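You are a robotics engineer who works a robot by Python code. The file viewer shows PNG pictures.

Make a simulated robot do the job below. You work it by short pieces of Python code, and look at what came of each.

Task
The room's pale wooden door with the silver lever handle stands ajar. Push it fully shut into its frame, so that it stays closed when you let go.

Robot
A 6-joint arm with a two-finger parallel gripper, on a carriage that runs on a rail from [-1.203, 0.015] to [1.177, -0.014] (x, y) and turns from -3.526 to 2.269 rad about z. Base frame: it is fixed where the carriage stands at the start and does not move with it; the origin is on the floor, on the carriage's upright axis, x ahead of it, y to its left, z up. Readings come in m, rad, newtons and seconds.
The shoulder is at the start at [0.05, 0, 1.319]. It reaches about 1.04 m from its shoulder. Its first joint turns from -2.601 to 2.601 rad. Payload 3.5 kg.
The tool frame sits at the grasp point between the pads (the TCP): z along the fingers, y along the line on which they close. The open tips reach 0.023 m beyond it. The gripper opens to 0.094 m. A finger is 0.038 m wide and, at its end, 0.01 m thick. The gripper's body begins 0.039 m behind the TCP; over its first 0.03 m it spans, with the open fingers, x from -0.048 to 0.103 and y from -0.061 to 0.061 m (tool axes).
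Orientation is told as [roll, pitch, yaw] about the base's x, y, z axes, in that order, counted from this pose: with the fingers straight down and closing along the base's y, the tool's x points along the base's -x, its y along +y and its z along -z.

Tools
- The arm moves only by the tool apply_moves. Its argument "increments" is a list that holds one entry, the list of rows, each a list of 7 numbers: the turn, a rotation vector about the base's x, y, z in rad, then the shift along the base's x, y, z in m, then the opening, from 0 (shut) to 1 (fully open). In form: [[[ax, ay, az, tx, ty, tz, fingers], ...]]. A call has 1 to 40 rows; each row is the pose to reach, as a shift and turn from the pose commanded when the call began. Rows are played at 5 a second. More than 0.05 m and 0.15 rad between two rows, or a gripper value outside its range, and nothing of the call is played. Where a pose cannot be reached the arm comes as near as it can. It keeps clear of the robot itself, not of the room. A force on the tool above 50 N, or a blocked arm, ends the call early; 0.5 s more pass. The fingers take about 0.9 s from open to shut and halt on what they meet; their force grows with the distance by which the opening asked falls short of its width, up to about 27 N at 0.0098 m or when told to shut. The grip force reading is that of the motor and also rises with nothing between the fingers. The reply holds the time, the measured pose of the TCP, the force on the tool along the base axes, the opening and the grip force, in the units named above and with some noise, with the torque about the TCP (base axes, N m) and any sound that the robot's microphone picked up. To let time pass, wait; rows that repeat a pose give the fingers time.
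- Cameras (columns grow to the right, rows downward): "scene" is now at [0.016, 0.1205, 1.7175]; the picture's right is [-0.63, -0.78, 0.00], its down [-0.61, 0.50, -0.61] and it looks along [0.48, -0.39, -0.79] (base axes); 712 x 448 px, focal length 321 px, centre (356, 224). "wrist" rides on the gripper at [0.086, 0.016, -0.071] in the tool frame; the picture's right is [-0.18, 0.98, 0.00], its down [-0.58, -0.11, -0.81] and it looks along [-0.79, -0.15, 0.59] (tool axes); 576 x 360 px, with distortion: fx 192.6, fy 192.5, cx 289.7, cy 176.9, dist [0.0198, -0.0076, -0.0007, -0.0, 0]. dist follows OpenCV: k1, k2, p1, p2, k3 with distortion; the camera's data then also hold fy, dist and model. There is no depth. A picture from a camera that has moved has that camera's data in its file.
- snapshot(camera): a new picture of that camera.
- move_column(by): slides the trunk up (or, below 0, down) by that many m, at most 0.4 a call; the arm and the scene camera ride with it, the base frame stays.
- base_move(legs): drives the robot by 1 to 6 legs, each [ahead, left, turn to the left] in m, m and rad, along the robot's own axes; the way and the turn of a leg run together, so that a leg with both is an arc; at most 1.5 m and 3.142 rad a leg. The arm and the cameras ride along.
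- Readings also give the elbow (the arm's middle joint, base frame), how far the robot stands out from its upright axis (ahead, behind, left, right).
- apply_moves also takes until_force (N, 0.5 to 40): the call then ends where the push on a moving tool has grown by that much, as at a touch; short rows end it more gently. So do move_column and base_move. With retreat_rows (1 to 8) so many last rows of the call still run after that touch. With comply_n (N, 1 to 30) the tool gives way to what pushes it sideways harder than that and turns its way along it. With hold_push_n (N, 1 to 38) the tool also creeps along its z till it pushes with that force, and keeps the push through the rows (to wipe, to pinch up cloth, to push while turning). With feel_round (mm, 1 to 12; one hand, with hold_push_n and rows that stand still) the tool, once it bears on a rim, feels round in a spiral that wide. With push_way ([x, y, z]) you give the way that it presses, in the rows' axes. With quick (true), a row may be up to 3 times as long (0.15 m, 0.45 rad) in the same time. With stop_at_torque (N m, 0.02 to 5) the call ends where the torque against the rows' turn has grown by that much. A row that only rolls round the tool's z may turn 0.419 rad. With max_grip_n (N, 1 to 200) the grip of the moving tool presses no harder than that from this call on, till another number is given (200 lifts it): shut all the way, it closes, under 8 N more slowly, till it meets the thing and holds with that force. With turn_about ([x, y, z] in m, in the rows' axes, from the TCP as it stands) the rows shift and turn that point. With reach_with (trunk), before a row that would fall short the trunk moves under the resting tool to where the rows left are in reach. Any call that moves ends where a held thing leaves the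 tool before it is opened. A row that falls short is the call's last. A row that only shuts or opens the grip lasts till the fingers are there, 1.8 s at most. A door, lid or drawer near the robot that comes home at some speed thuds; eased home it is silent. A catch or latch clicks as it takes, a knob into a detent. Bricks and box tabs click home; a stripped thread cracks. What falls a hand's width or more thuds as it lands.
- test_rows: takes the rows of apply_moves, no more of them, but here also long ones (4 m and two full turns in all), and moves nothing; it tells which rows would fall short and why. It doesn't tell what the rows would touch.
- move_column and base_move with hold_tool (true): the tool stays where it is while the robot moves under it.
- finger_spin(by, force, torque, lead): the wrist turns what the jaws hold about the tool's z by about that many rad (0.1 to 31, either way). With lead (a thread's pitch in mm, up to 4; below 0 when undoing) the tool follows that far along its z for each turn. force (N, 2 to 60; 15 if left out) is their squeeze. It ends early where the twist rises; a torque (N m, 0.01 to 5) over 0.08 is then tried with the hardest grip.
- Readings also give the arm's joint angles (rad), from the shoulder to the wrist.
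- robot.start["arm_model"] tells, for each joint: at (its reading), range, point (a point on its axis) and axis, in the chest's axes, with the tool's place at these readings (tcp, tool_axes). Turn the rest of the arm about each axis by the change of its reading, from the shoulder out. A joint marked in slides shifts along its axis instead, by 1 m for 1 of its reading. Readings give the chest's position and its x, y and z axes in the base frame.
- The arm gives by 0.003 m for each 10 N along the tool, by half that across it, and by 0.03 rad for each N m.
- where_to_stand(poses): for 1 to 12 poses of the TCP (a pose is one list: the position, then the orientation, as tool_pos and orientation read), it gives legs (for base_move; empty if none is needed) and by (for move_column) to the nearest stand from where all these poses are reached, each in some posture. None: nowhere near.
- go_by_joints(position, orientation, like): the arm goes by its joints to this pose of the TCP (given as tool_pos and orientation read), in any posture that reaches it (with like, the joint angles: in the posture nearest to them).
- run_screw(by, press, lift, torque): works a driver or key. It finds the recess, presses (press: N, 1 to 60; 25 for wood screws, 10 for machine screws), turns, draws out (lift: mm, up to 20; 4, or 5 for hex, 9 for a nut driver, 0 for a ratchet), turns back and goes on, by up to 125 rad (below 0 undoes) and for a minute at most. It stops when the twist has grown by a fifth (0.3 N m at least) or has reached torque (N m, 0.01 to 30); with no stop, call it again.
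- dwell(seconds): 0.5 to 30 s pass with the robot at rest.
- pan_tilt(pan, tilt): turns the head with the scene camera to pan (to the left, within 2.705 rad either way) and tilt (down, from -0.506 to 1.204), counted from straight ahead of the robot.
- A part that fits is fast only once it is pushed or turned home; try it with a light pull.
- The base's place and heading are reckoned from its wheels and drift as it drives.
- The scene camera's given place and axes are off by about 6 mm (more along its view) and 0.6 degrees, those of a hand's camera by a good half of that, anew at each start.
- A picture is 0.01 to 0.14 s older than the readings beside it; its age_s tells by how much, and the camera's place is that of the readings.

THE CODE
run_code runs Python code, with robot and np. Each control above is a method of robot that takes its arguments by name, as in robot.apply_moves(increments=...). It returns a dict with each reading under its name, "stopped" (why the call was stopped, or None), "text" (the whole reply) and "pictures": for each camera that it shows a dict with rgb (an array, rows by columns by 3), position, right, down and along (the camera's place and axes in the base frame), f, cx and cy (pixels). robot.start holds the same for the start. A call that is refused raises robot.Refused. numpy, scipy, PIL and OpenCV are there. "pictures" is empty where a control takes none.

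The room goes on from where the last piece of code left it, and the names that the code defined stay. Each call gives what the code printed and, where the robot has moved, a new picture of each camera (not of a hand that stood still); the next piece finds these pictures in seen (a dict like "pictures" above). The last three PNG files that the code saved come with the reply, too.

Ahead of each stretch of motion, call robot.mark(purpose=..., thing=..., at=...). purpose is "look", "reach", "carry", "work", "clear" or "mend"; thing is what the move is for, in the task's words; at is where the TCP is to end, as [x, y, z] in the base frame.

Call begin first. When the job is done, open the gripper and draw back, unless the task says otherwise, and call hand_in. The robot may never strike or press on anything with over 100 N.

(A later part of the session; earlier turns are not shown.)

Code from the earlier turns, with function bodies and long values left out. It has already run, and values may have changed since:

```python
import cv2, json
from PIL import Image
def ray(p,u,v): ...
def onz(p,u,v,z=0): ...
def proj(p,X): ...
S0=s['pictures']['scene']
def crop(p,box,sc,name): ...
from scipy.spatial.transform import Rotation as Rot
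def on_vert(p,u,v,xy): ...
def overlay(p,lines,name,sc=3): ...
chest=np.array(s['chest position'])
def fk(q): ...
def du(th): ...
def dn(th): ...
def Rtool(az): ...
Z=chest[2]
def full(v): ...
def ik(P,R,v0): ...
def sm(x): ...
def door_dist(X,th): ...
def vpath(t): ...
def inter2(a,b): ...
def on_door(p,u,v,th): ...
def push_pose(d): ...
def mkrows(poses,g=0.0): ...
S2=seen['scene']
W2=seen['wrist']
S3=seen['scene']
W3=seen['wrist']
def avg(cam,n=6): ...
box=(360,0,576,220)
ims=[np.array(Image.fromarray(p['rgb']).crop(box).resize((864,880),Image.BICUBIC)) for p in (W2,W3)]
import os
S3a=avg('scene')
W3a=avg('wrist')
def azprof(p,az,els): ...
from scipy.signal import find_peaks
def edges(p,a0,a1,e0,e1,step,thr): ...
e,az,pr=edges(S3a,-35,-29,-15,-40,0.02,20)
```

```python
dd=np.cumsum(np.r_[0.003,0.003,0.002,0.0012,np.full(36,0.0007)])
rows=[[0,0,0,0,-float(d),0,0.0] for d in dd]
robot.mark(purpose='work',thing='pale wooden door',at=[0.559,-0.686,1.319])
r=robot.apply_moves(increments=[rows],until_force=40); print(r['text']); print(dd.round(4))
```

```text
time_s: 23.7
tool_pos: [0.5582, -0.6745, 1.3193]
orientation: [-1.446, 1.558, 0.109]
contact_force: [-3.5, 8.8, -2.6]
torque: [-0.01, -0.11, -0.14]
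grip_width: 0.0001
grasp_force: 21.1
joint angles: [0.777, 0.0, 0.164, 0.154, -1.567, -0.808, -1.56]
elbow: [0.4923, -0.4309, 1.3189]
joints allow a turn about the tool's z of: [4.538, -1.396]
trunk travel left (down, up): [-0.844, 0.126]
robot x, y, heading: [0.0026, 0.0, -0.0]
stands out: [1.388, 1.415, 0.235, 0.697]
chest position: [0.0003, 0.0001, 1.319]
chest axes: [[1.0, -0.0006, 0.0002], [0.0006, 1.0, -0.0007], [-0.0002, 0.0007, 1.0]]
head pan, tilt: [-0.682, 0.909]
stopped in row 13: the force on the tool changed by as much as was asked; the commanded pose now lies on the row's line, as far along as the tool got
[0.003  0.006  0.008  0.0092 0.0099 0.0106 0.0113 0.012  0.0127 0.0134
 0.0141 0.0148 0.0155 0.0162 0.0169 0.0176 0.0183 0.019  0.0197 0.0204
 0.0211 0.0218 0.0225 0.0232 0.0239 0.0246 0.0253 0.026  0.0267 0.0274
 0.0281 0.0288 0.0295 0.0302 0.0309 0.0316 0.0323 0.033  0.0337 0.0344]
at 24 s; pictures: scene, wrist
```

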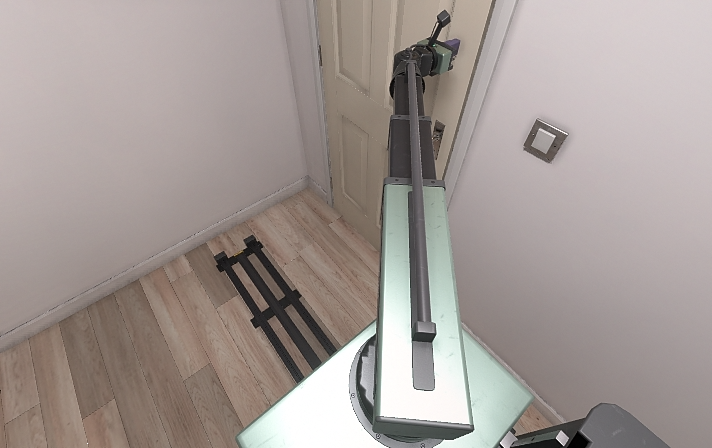

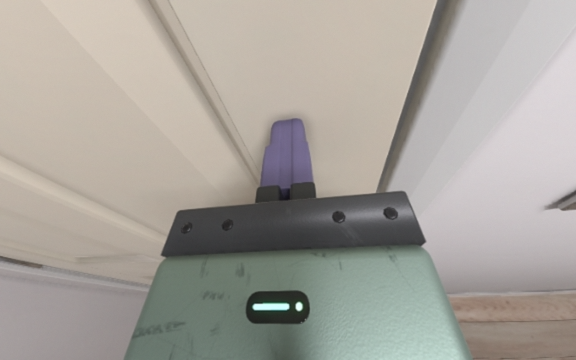

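```python
S4=avg('scene');W4=avg('wrist')
print('S',edges(S4,-66,-57,-20,-32,0.02,30)[0])
print('W',W4['position'],edges(W4,-142,-112,-15,-35,0.1,6)[0])
crop(W4,(0,230,170,320),10,'c1.png')
for uv in [(0,258),(40,265),(100,277),(150,286)]:
    o,d=ray(W4,*uv); print(uv,np.degrees(np.arctan2(d[1],d[0])),np.degrees(np.arcsin(d[2])))
def unwrap(p,a0,a1,e0,e1,w,h):
    A,Ee=np.meshgrid(np.radians(np.linspace(a0,a1,w)),np.radians(np.linspace(e0,e1,h)))
    D=np.stack([np.cos(A),np.sin(A),np.tan(Ee)],-1).reshape(-1,3)
    c=np.c_[D@p['right'],D@p['down'],D@p['along']]
    K=np.array([[p['f'],0,p['cx']],[0,p.get('fy',p['f']),p['cy']],[0,0,1.]])
    uv=cv2.projectPoints(c,np.zeros(3),np.zeros(3),K,np.array(p.get('dist',np.zeros(5)),float))[0].reshape(h,w,2).astype(np.float32)
    return cv2.remap(p['rgb'],uv[...,0],uv[...,1],cv2.INTER_CUBIC)
Image.fromarray(np.hstack([unwrap(W4,-3,-12,-25,-55,700,700),unwrap(S4,-30,-35,-15,-52,700,700)])).save('c2.png')
im=Image.open('pics/010_scene.png').crop((425,135,465,175)).resize((800,800),Image.BICUBIC)
im2=Image.fromarray(S4['rgb']).crop((430,130,470,170)).resize((800,800),Image.BICUBIC)
Image.fromarray(np.hstack([np.array(im)[...,:3],np.array(im2)])).save('c3.png')
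```

```text
S [(-62.68, -108), (-62.34, 170), (-62.1, -51), (-60.8, -49), (-59.7, -311), (-59.16, 373), (-58.94, -56)]
W [ 0.5433 -0.6016  1.4048] [(-140.1, -13), (-139.5, 12), (-139.2, -12), (-132.1, -15), (-122.4, -41), (-122.0, -37), (-120.7, -18), (-119.1, 6), (-118.3, 238), (-117.7, -13)]
(0, 258) -9.344803797643184 -23.716546147085573
(40, 265) -9.52274041913161 -28.480345256321154
(100, 277) -9.357495935339172 -37.27952513310093
(150, 286) -9.271602693321041 -46.262200681084494
at 24 s; pictures: c1.png, c2.png, c3.png
```

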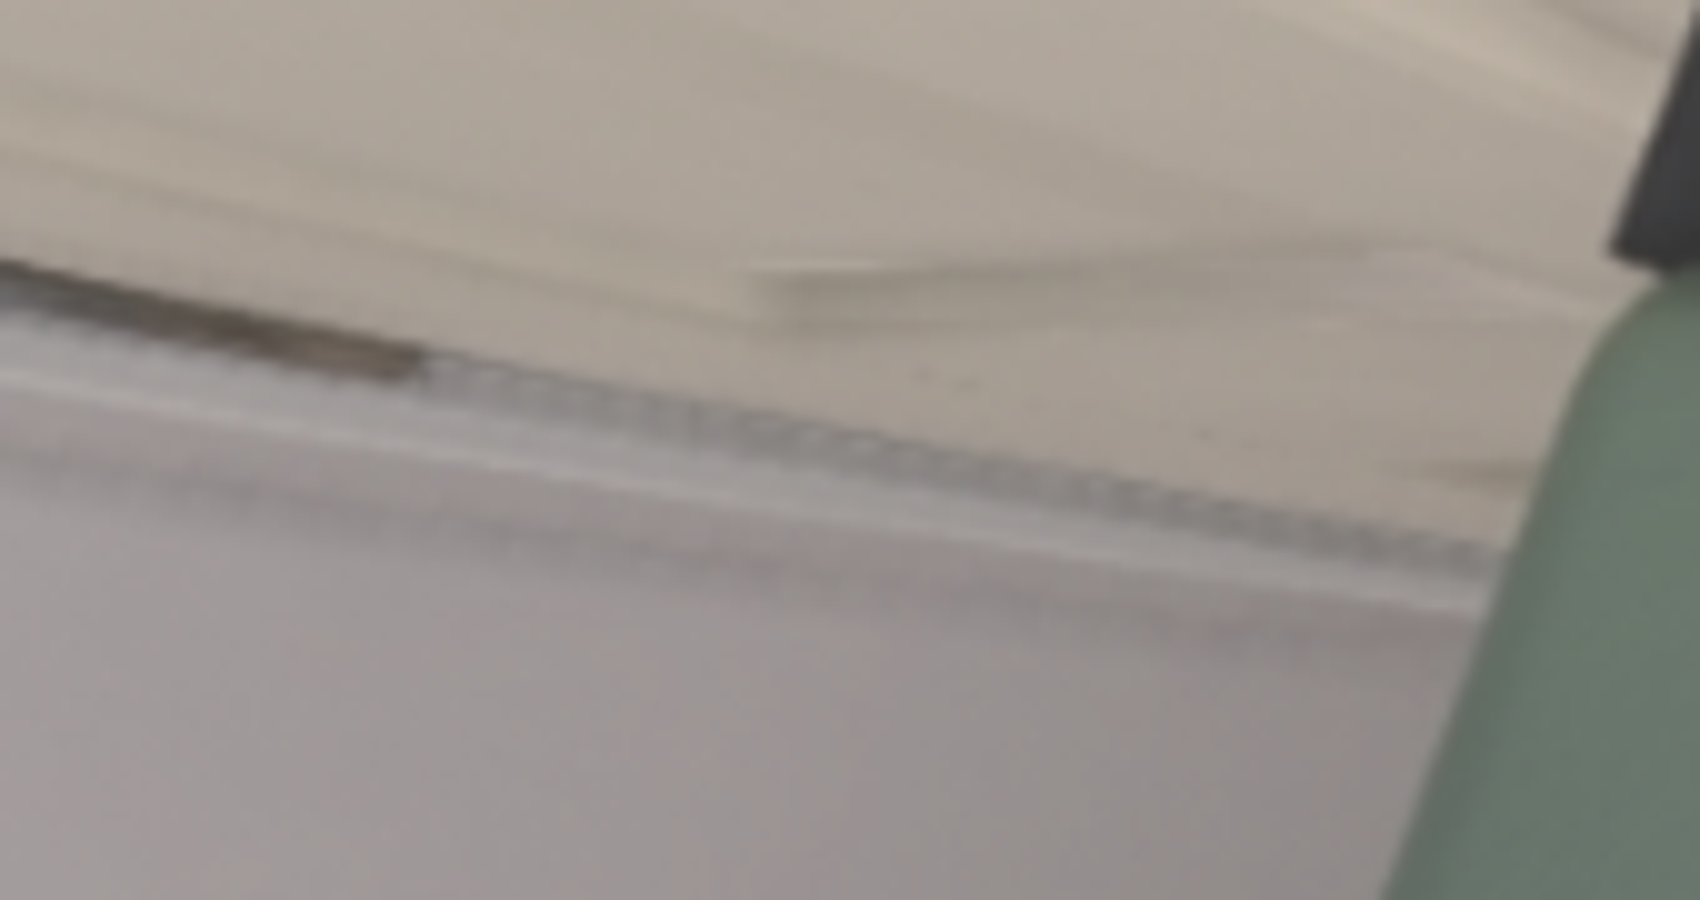

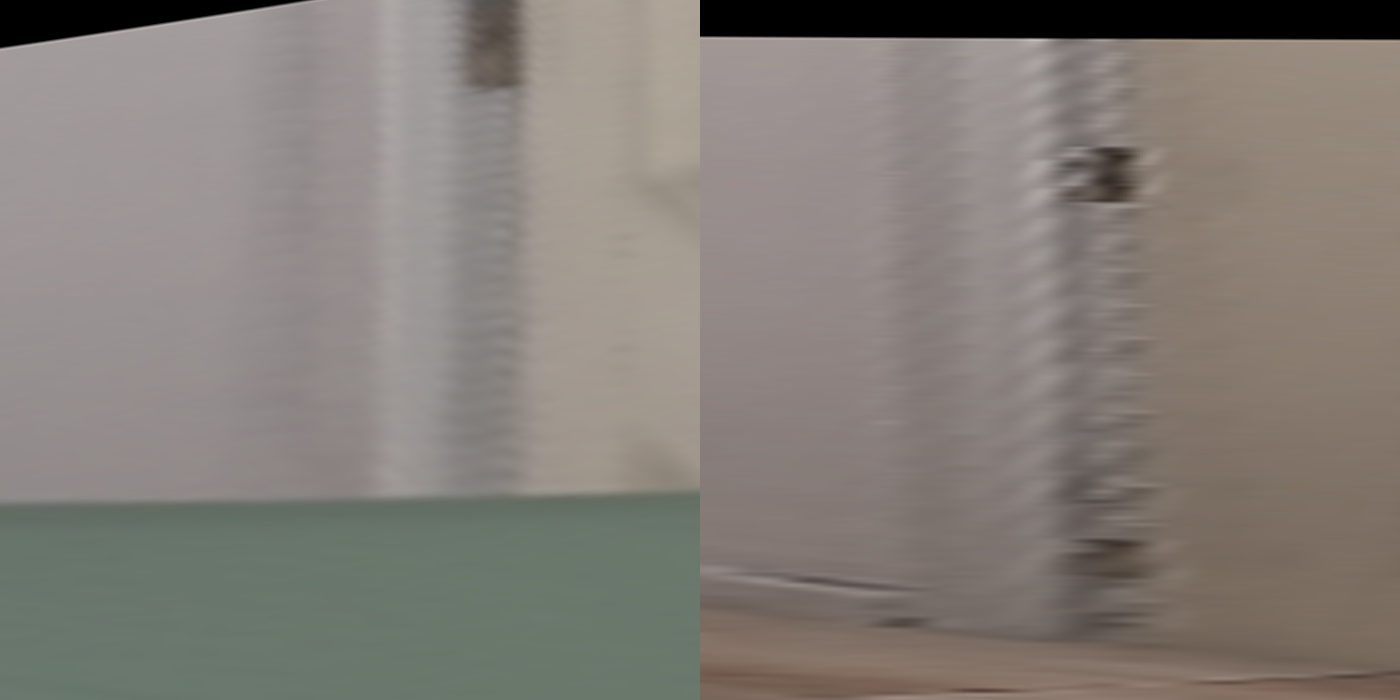

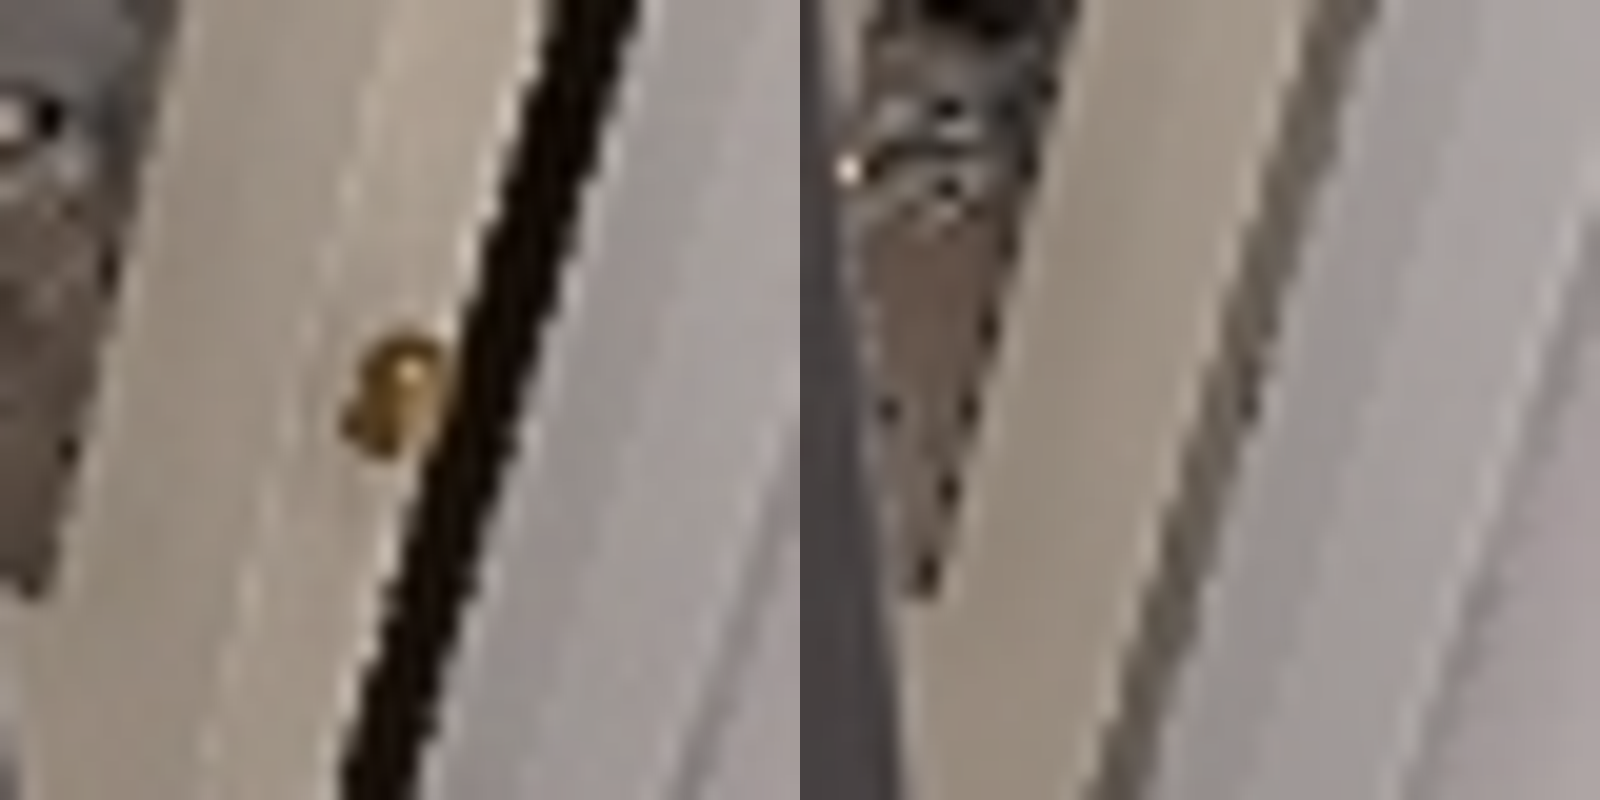

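```python
def load(n,cam):
    p=json.load(open(f'pics/{n:03d}_{cam}.json')); p={k:(np.array(v) if isinstance(v,list) else v) for k,v in p.items()}
    p['rgb']=np.array(Image.open(f'pics/{n:03d}_{cam}.png').convert('RGB')); return p
S5=load(10,'scene');W5=load(10,'wrist'); print({k:v for k,v in W5.items() if k!='rgb'})
def fix(p,deg=-0.61):
    q=dict(p); R=Rot.from_euler('z',deg,degrees=True).as_matrix()
    for k in('right','down','along'): q[k]=R@np.array(p[k])
    return q
def ony(p,u,v,y):
    o,d=ray(p,u,v); return o+d*(y-o[1])/d[1]
for n,(u,v) in dict(TL=(915,120),TR=(1022,180),BR=(915,603),root=(925,330)).items():
    print(n,ony(fix(S3),420+(u-720)/12-0.5,110+v/12-0.5,-0.692).round(4))
ims=[np.array(Image.fromarray(p['rgb']).crop(b).resize((600,900),Image.BICUBIC)) for p,b in ((S5,(417,123,437,153)),(S2,(427,118,447,148)),(S4,(428,118,448,148)))]
Image.fromarray(np.hstack(ims)).save('c1.png')
crop(S0,(312,132,380,196),14,'c2.png')
rv=list(np.array([0,-1,0])*np.pi/2)
for dz in (-0.03,-0.05,-0.08,-0.32):
    print(dz,robot.test_rows(increments=[[[*map(float,rv),0.07,0.10,0,0.6],[*map(float,rv),0.07,0.10,dz,0.6]]])['text'])
```

```text
{'position': array([ 0.551 , -0.5551,  1.4039]), 'right': array([-0.9816,  0.0488, -0.1845]), 'down': array([ 0.1491,  0.7997, -0.5816]), 'along': array([ 0.1191, -0.5984, -0.7923]), 'f': 192.6, 'cx': 289.7, 'cy': 176.9, 'fy': 192.5, 'dist': array([ 0.0198, -0.0076, -0.0007, -0.    ,  0.    ]), 'model': 'radial', 'age_s': 0.107}
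TL [ 0.5708 -0.692   1.0776]
TR [ 0.5319 -0.692   1.0788]
BR [ 0.5317 -0.692   0.9269]
root [ 0.5513 -0.692   1.0173]
-0.03 would fall short: row 2 (row 2: the arm can't take that pose from this posture; short by 0.028 m and 0.0 rad; no clear posture reaches the last pose from here; with reach_with the robot looks for a place from which the rows are in reach)
-0.05 would fall short: row 2 (row 2: the arm can't take that pose from this posture; short by 0.048 m and 0.0 rad; the last pose is in reach with the trunk moved by -0.05 m; with reach_with the robot looks for a place from which the rows are in reach)
-0.08 would fall short: row 2 (row 2: the arm can't take that pose from this posture; short by 0.078 m and 0.0 rad; no clear posture reaches the last pose from here; with reach_with the robot looks for a place from which the rows are in reach)
-0.32 would fall short: row 2 (row 2: the arm can't take that pose from this posture; short by 0.318 m and 0.0 rad; no clear posture reaches the last pose from here; with reach_with the robot looks for a place from which the rows are in reach)
at 24 s; pictures: scene, wrist, c1.png, c2.png
```

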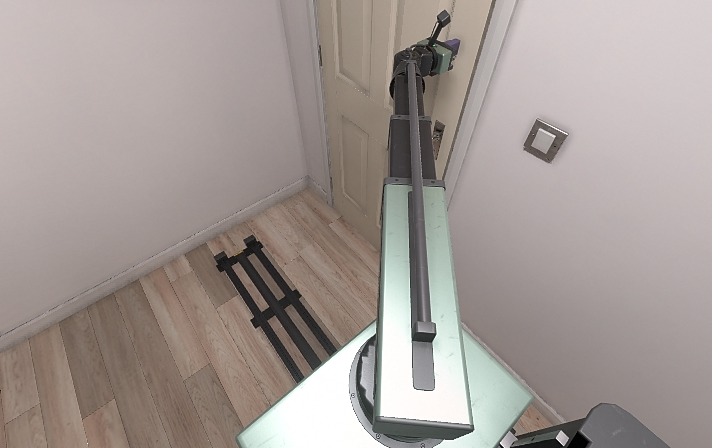

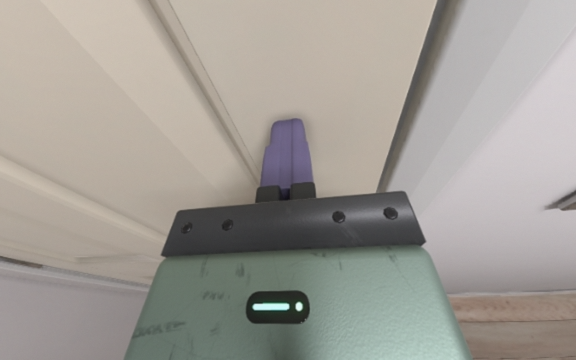

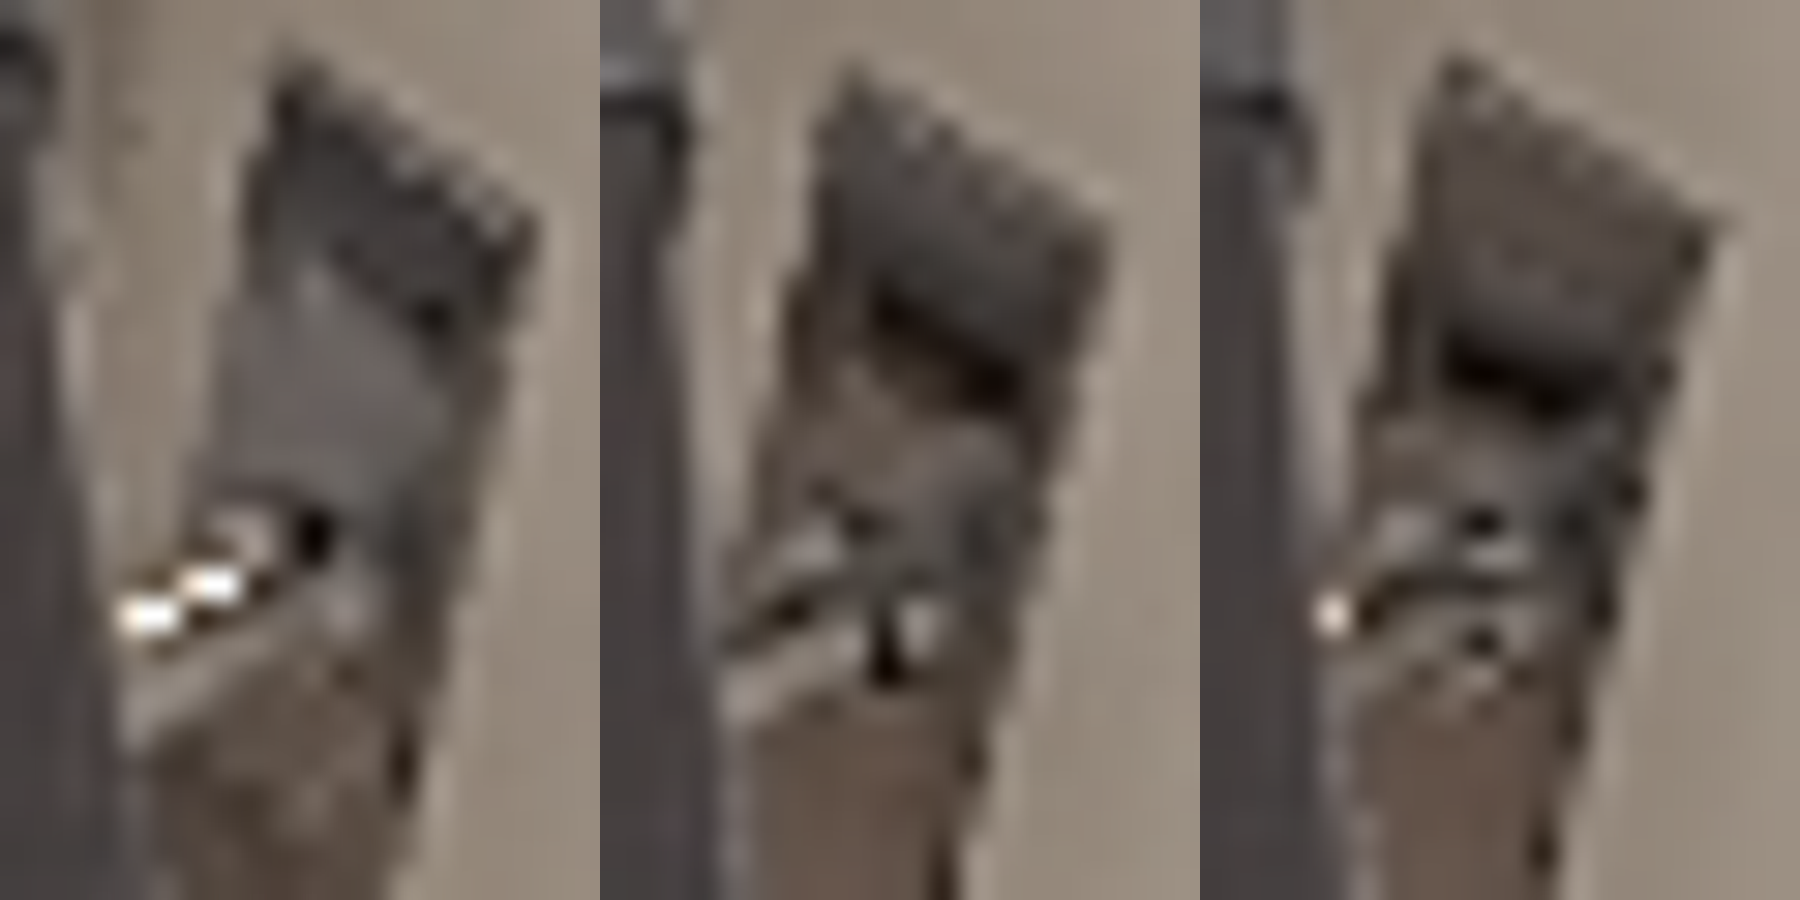

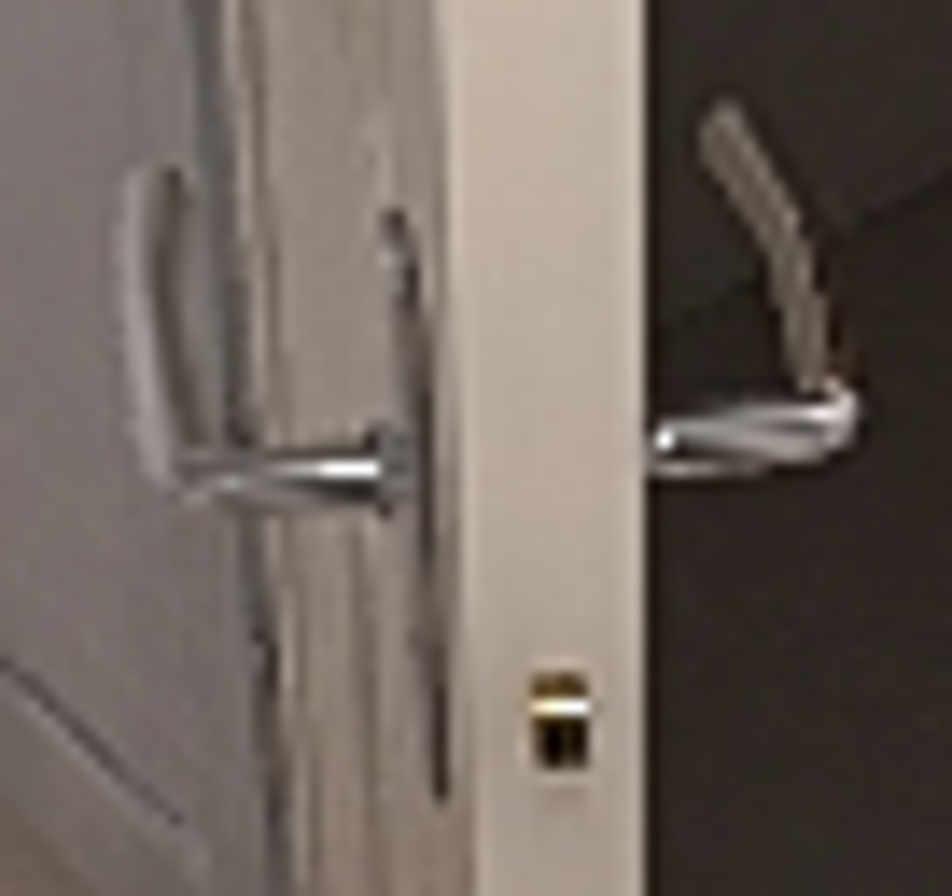

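```python
Pc=np.array([0.5597,-0.677,Z]); Rc=Rtool(np.radians(-90.85))
AZ=np.radians(-91.5)
def Rlev(roll,pitch=0.0,az=AZ):
    R=Rtool(az); R=Rot.from_rotvec(-R[:,1]*pitch).as_matrix()@R   # pitch>0: fingers dip
    return R@Rot.from_euler('z',roll).as_matrix()
print(Rlev(0,0.1)[:,2])
n=12; poses=[]; gs=[]
for i in range(1,n+1):
    t=i/n; a=sm((t-0.08)/0.92)
    poses.append((np.array([Pc[0]+(0.615-Pc[0])*a,Pc[1]+(-0.575-Pc[1])*(1-(1-t)**1.6),Z]),Rlev(np.radians(60)*a,0,np.radians(-90.85-0.65*a)))); gs.append(0.55*sm((t-0.2)/0.7))
rows=mkrows(poses)
for rw,g in zip(rows,gs): rw[6]=float(g)
t=robot.test_rows(increments=[rows])['text']; print(t)
assert 'every row is in reach' in t
robot.mark(purpose='reach',thing='silver lever handle',at=[0.615,-0.64,0.99])
r=robot.apply_moves(increments=[rows]); print(r['text'])
Pc,Rc=poses[-1]
S6=avg('scene',4); W6=avg('wrist',2)
print('S',edges(S6,-66,-57,-20,-32,0.02,30)[0])
crop(S6,(400,105,470,175),14,'c1.png')
```

```text
[-0.02604617 -0.9946632  -0.09983342]
every row is in reach
time_s: 26.4
tool_pos: [0.6155, -0.5769, 1.3196]
orientation: [-1.578, 0.525, -0.023]
contact_force: [-0.4, -0.4, 0.5]
torque: [0.0, 0.0, -0.02]
grip_width: 0.0502
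grasp_force: 0.2
joint angles: [0.62, 0.0, 0.154, 0.143, -1.578, -0.97, -0.522]
elbow: [0.5391, -0.3471, 1.3223]
joints allow a turn about the tool's z of: [3.491, -2.443]
trunk travel left (down, up): [-0.844, 0.126]
robot x, y, heading: [0.0026, 0.0, -0.0]
stands out: [1.388, 1.415, 0.233, 0.6]
chest position: [-0.0001, 0.0003, 1.3188]
chest axes: [[1.0, 0.0, 0.0], [0.0, 1.0, 0.0], [0.0, 0.0, 1.0]]
head pan, tilt: [-0.682, 0.909]
heard: thud
S [(-62.66, -102), (-62.3, 181), (-62.08, -49), (-60.76, -48), (-59.7, -201), (-59.42, 35), (-58.58, 193), (-58.38, -49)]
at 26 s; pictures: scene, wrist, c1.png
```

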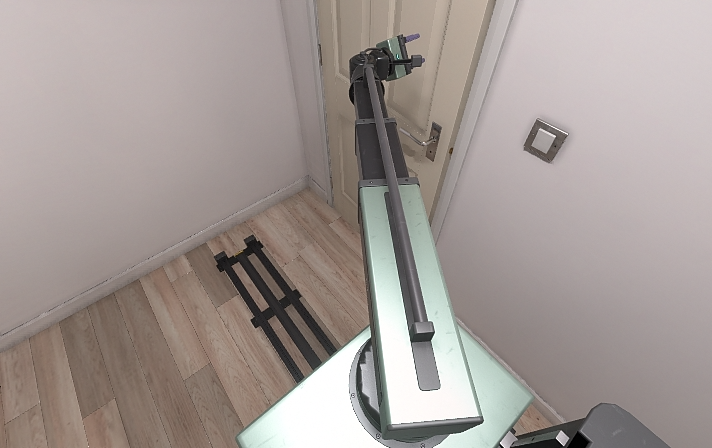

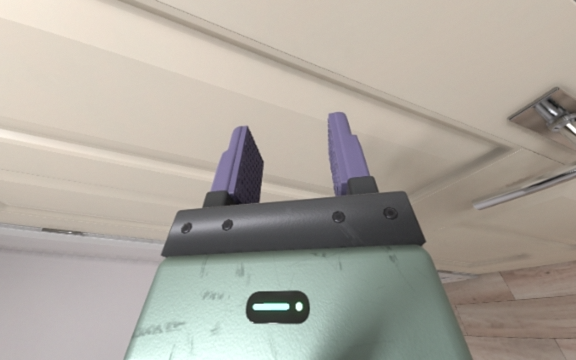

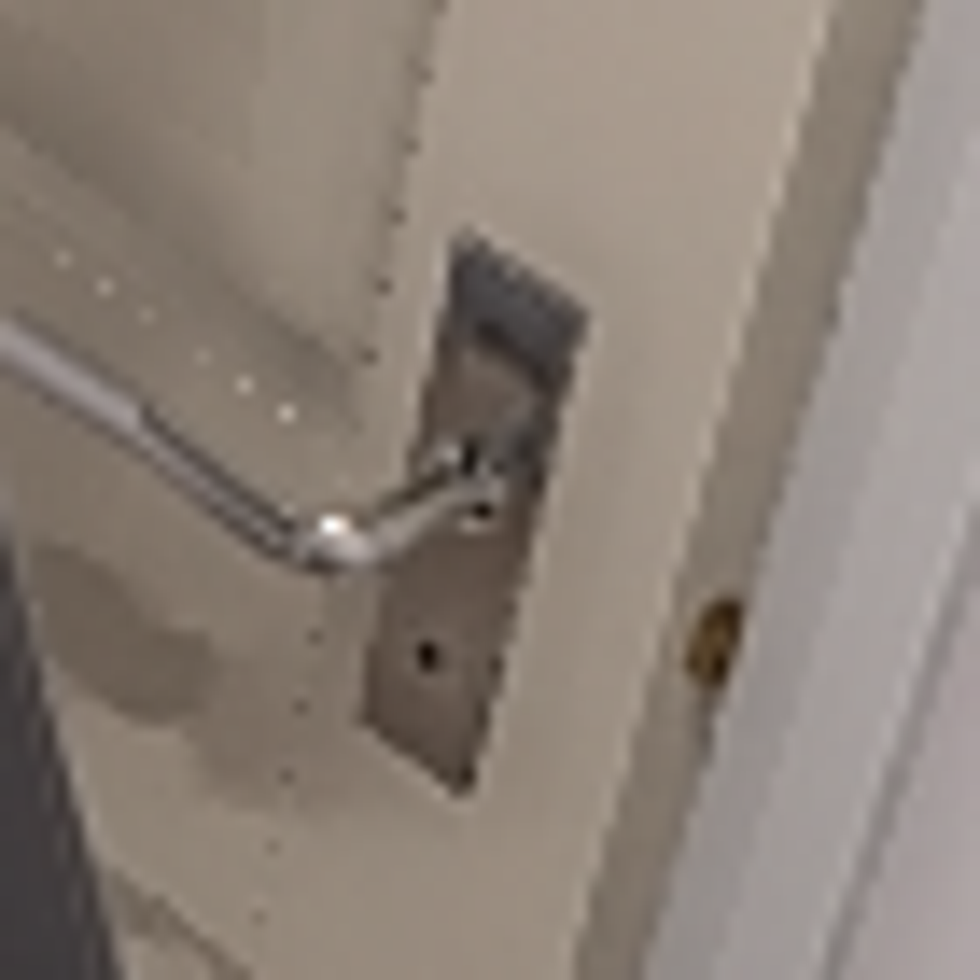

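```python
crop(W6,(456,70,576,230),8,'c1.png')
crop(S6,(385,112,455,168),16,'c2.png')
```

```text
at 26 s; pictures: c1.png, c2.png
```

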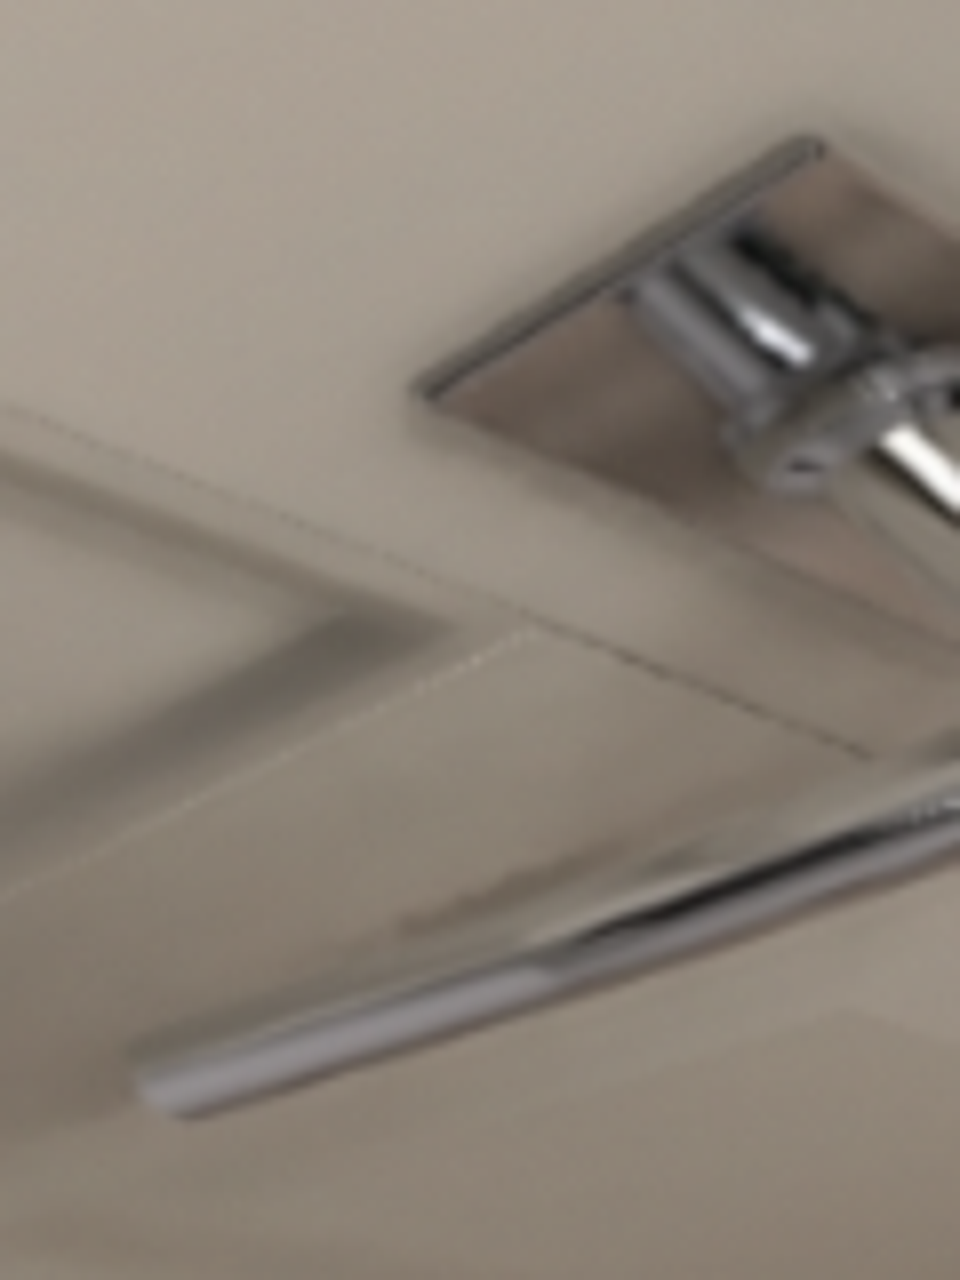

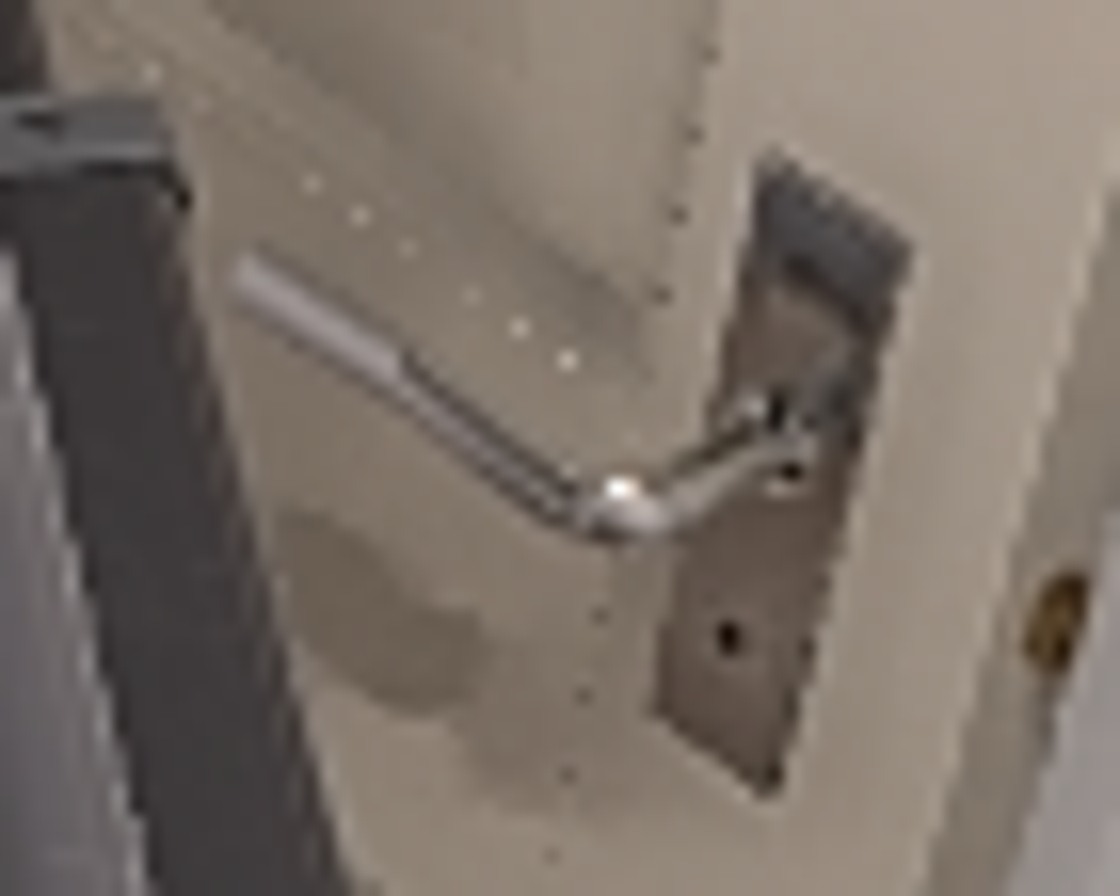

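```python
def tri(*rays):
    A=np.zeros((3,3));b=np.zeros(3)
    for o,d in rays: M=np.eye(3)-np.outer(d,d); A+=M; b+=M@o
    X=np.linalg.solve(A,b); return X.round(4),[round(float(np.linalg.norm(np.cross(X-o,d))),4) for o,d in rays]
sw=lambda u,v:ray(W6,456+u/8,70+v/8)
for dg in (0,-0.61):
    ss=lambda u,v:ray(fix(S6,dg),385+u/16,112+v/16)
    for n,a,b in (('plateTL',(425,398),(762,160)),('plateTR',(825,148),(905,252)),('bend',(545,955),(400,375)),('tip',(150,1080),(238,272)),('root',(860,440),(770,435))):
        print(dg,n,tri(sw(*a),ss(*b)))
for z in (1.01,1.02):
    print([onz(fix(S6),385+u/16,112+v/16,z).round(4) for u,v in ((615,515),(400,375),(238,272),(770,435))])
```

```text
0 plateTL (array([ 0.5833, -0.6835,  1.0683]), [0.0046, 0.0046])
0 plateTR (array([ 0.5421, -0.6808,  1.0692]), [0.0038, 0.0038])
0 bend (array([ 0.6315, -0.6339,  1.0065]), [0.0041, 0.0041])
0 tip (array([ 0.6932, -0.6463,  0.9928]), [0.0049, 0.0049])
0 root (array([ 0.5649, -0.6802,  1.0085]), [0.003, 0.003])
-0.61 plateTL (array([ 0.5821, -0.6927,  1.0612]), [0.0001, 0.0001])
-0.61 plateTR (array([ 0.5401, -0.6899,  1.062 ]), [0.0005, 0.0005])
-0.61 bend (array([ 0.628 , -0.6379,  1.0054]), [0.0011, 0.0011])
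-0.61 tip (array([ 0.688 , -0.6487,  0.9946]), [0.0005, 0.0005])
-0.61 root (array([ 0.5626, -0.6875,  1.0027]), [0.0018, 0.0018])
[array([ 0.5591, -0.6344,  1.01  ]), array([ 0.6233, -0.6338,  1.01  ]), array([ 0.6733, -0.6325,  1.01  ]), array([ 0.5563, -0.6811,  1.01  ])]
[array([ 0.5514, -0.6238,  1.02  ]), array([ 0.6147, -0.6231,  1.02  ]), array([ 0.664 , -0.6219,  1.02  ]), array([ 0.5487, -0.6697,  1.02  ])]
at 26 s; pictures: none, as the robot has not moved
```

```python
robot.mark(purpose='reach',thing='silver lever handle',at=[0.628,-0.636,1.008])
r=robot.move_column(by=-0.333); print(r['text'])
Pc=Pc+np.array([0,0,-0.333]); chest=chest+np.array([0,0,-0.333])
S7=avg('scene',4); W7=avg('wrist',3)
Image.fromarray(W7['rgb']).resize((1728,1080),Image.LANCZOS).save('w1.png')
u,v=proj(fix(S7),[0.6,-0.65,1.01]); bx=(int(u)-50,max(int(v)-40,0),int(u)+50,max(int(v)-40,0)+80); print(bx)
crop(S7,bx,12,'c2.png')
```

```text
time_s: 30.6
tool_pos: [0.6152, -0.5768, 0.9864]
orientation: [-1.579, 0.526, -0.023]
contact_force: [0.4, -0.5, 0.3]
torque: [-0.02, -0.01, -0.02]
grip_width: 0.0502
grasp_force: 0.0
joint angles: [0.62, 0.0, 0.154, 0.143, -1.58, -0.97, -0.522]
elbow: [0.5382, -0.3465, 0.984]
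trunk travel left (down, up): [-0.511, 0.459]
robot x, y, heading: [0.0026, 0.0, -0.0]
stands out: [1.388, 1.415, 0.233, 0.6]
chest position: [0.0007, 0.0006, 0.9849]
chest axes: [[1.0, 0.0, 0.0], [0.0, 1.0, 0.0], [0.0, 0.0, 1.0]]
head pan, tilt: [-0.682, 0.911]
(386, 0, 486, 80)
at 31 s; pictures: scene, wrist, w1.png, c2.png
```

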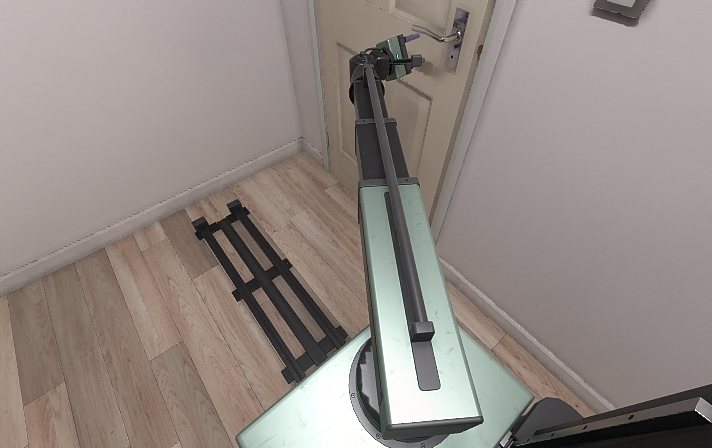

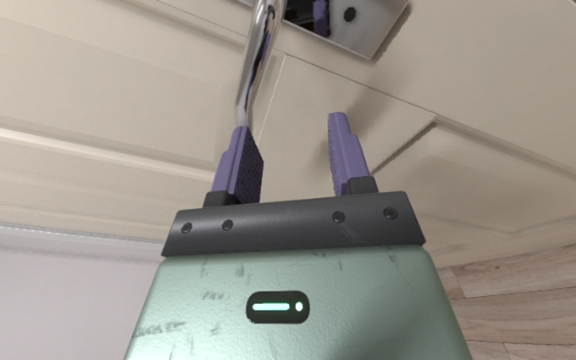

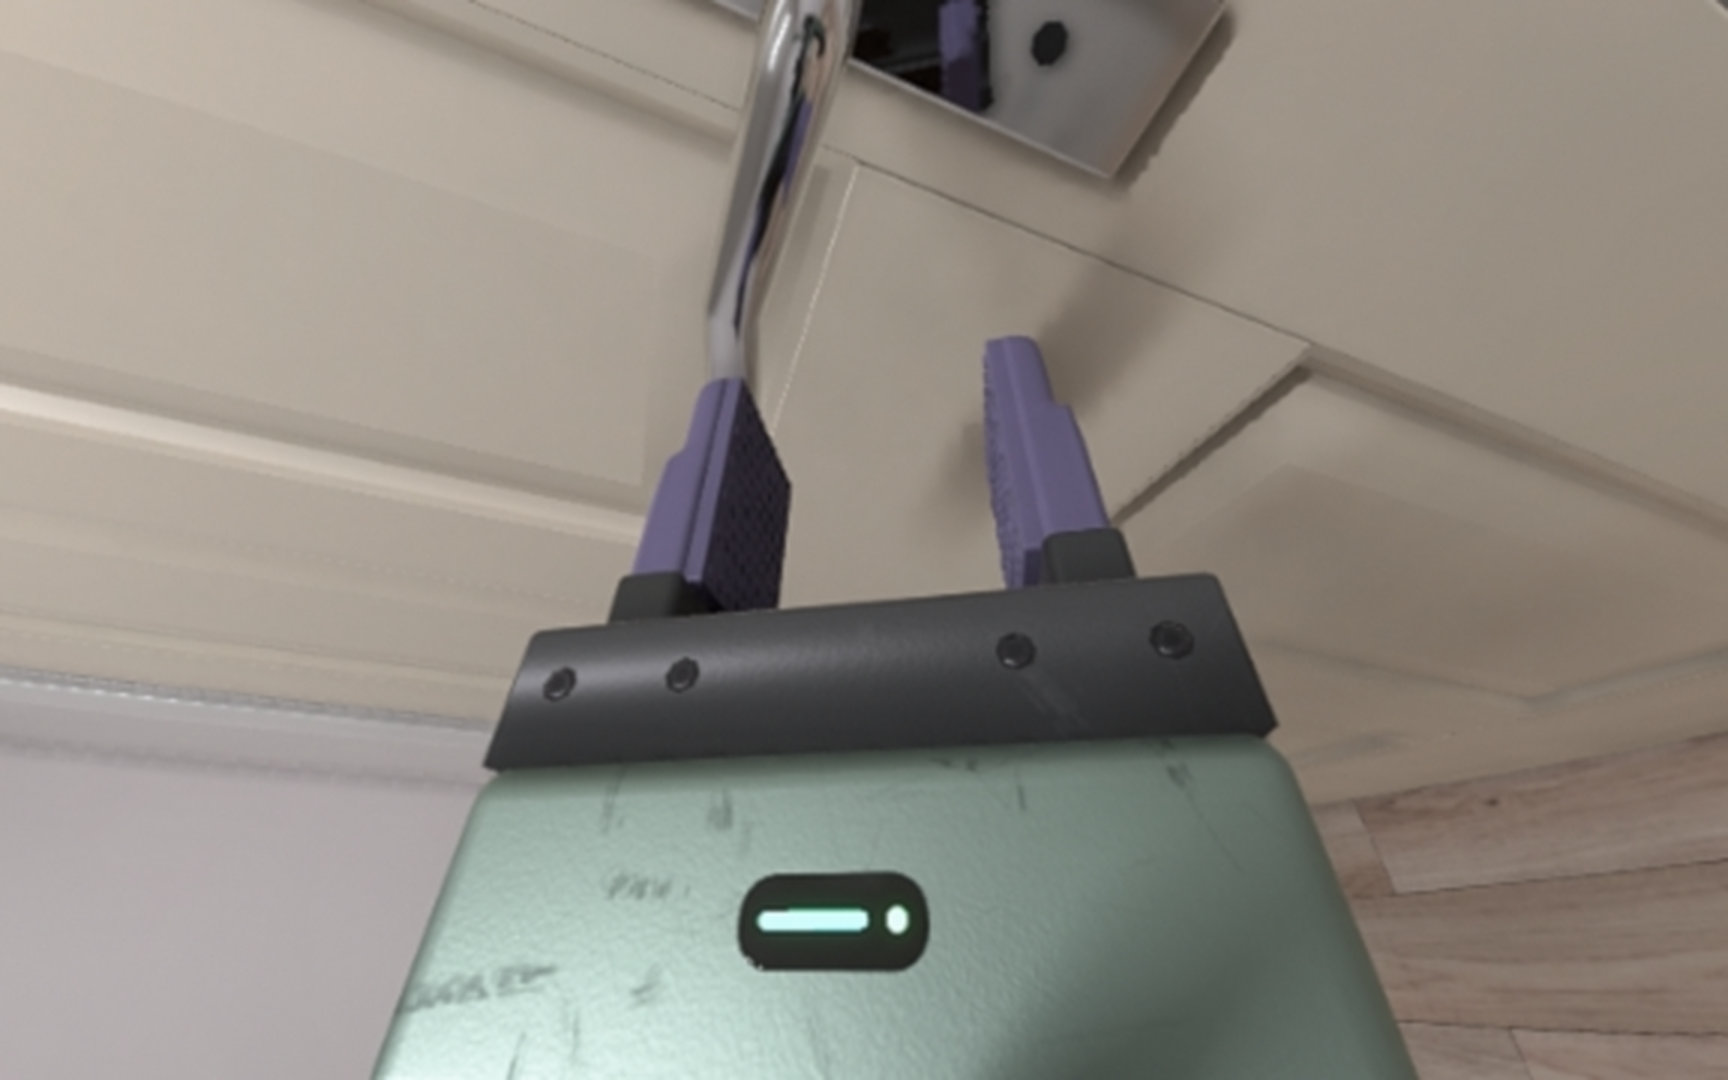

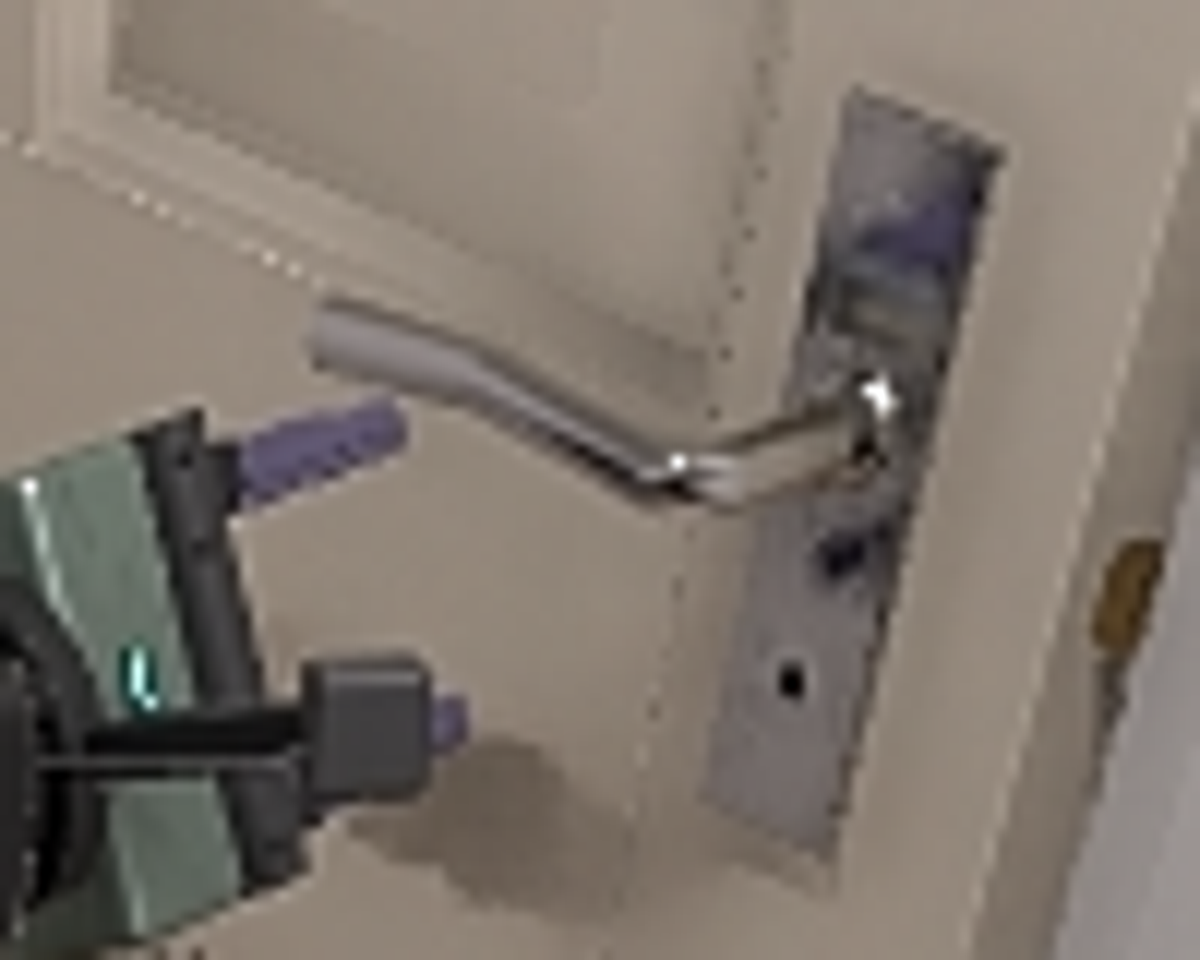

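```python
sw7=lambda u,v:ray(W7,u/3,v/3)
ss6=lambda u,v:ray(fix(S6),385+u/16,112+v/16)
ss7=lambda u,v:ray(fix(S7),386+u/12,v/12)
print('bend ww',tri(sw(545,955),sw7(732,322)),'ss',tri(ss6(400,375),ss7(475,378)),'all',tri(sw(545,955),sw7(732,322),ss7(475,378)))
print('panel corner ww',tri(sw(540,625),sw7(858,163)))
print('keyhole',tri(sw7(1050,44),ss7(791,681)),tri(ss6(728,637),ss7(791,681)))
print('plate BL',tri(sw7(1110,177),ss7(700,798)))
print('elbow ss',tri(ss6(615,515),ss7(690,485)),'root',tri(ss6(770,435),ss7(865,432)),'tip',tri(ss6(238,272),ss7(318,335)))
for uv in [(806,20),(785,120),(757,220),(732,322),(735,375)]:
    print(uv,ony(W7,uv[0]/3,uv[1]/3,-0.633).round(4))
print('width',ony(W7,722/3,210/3,-0.633)-ony(W7,790/3,228/3,-0.633))
print('keyhole on plate',ony(W7,1050/3,44/3,-0.679))
```

```text
bend ww (array([ 0.6246, -0.6316,  1.02  ]), [0.0003, 0.0003]) ss (array([ 0.6127, -0.6184,  1.0236]), [0.0014, 0.0014]) all (array([ 0.6246, -0.6314,  1.0187]), [0.0008, 0.0013, 0.0017])
panel corner ww (array([ 0.6023, -0.6896,  0.9956]), [0.0015, 0.0015])
keyhole (array([ 0.5578, -0.6817,  0.96  ]), [0.0011, 0.0011]) (array([ 0.5478, -0.6687,  0.966 ]), [0.0008, 0.0008])
plate BL (array([ 0.5785, -0.6859,  0.9242]), [0.0019, 0.0019])
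elbow ss (array([ 0.5543, -0.6251,  1.0179]), [0.0015, 0.0015]) root (array([ 0.5484, -0.6719,  1.0188]), [0.0014, 0.0014]) tip (array([ 0.6709, -0.6293,  1.0128]), [0.0004, 0.0004])
(806, 20) [ 0.5631 -0.633   1.0172]
(785, 120) [ 0.5785 -0.633   1.0173]
(757, 220) [ 0.5986 -0.633   1.0188]
(732, 322) [ 0.6253 -0.633   1.0201]
(735, 375) [ 0.6413 -0.633   1.0168]
width [0.00128923 0.         0.01458488]
keyhole on plate [ 0.55784187 -0.679       0.9618966 ]
at 31 s; pictures: none, as the robot has not moved
```

```python
ZW=float(Pc[2]); SP=np.array([0.558,-0.632,1.017]); AZL=np.radians(-92.5)
nin=np.array([np.cos(AZL),np.sin(AZL),0]); ex=np.array([-nin[1],nin[0],0]); ez=np.array([0,0,1.])
def Rgrip(z,phi):
    sp=(z-ZW)/0.172; tz=nin*np.sqrt(1-sp*sp)+ez*sp
    l=ex*np.cos(phi)-ez*np.sin(phi); x=-(l-(l@tz)*tz); x/=np.linalg.norm(x)
    return np.c_[x,np.cross(tz,x),tz]
def lever_pose(phi,push=0.0):
    l=ex*np.cos(phi)-ez*np.sin(phi); m=ex*np.sin(phi)+ez*np.cos(phi)
    P=SP+0.068*l+0.002*m+(0.002+push)*nin
    return P,Rgrip(P[2],phi)
G,RG=lever_pose(0); print(G,ex)
n=9; poses=[]
for i in range(1,n+1):
    t=i/n; a=sm(t/0.7); a=0.5*a+0.5*min(t/0.7,1); b=sm(t)**1.5
    P=np.array([Pc[0]+(G[0]-Pc[0])*a,Pc[1]+(G[1]-Pc[1])*b,Pc[2]+(G[2]-Pc[2])*a])
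    poses.append((P,Rgrip(P[2],np.radians(30)*(1-a)))); print(P.round(3))
rows=mkrows(poses,0.55)+mkrows(poses[-1:],0.0)
t=robot.test_rows(increments=[rows])['text']; print(t)
t2=robot.test_rows(increments=[rows+mkrows([lever_pose(np.radians(a)) for a in range(5,56,5)]+[lever_pose(np.radians(45),0.04),lever_pose(0,0.04)])])['text']; print(t2)
assert 'every row is in reach' in t and 'every row is in reach' in t2
robot.mark(purpose='reach',thing='silver lever handle',at=[float(x) for x in G])
r=robot.apply_moves(increments=[rows]); print(r['text'])
Pc,Rc=poses[-1]
```

```text
[ 0.62584804 -0.63696421  1.019     ] [ 0.99904822 -0.04361939  0.        ]
[ 0.616 -0.575  0.989]
[ 0.618 -0.578  0.995]
[ 0.62  -0.583  1.001]
[ 0.622 -0.592  1.008]
[ 0.624 -0.603  1.014]
[ 0.626 -0.615  1.018]
[ 0.626 -0.626  1.019]
[ 0.626 -0.634  1.019]
[ 0.626 -0.637  1.019]
every row is in reach
every row is in reach
time_s: 33.5
tool_pos: [0.6257, -0.6381, 1.0215]
orientation: [-1.775, 0.014, -0.049]
contact_force: [1.2, 0.9, 11.4]
torque: [0.24, 0.61, -0.15]
grip_width: 0.0214
grasp_force: 27.1
joint angles: [0.679, 0.0, 0.18, 0.169, -1.82, -0.953, 0.131]
elbow: [0.5564, -0.4086, 0.9869]
joints allow a turn about the tool's z of: [2.793, -3.142]
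trunk travel left (down, up): [-0.511, 0.459]
robot x, y, heading: [0.0026, 0.0, -0.0]
stands out: [1.388, 1.415, 0.234, 0.666]
chest position: [0.0003, 0.0011, 0.9852]
chest axes: [[1.0, 0.0001, 0.0004], [-0.0001, 1.0, -0.0006], [-0.0004, 0.0006, 1.0]]
head pan, tilt: [-0.682, 0.909]
at 34 s; pictures: scene, wrist
```

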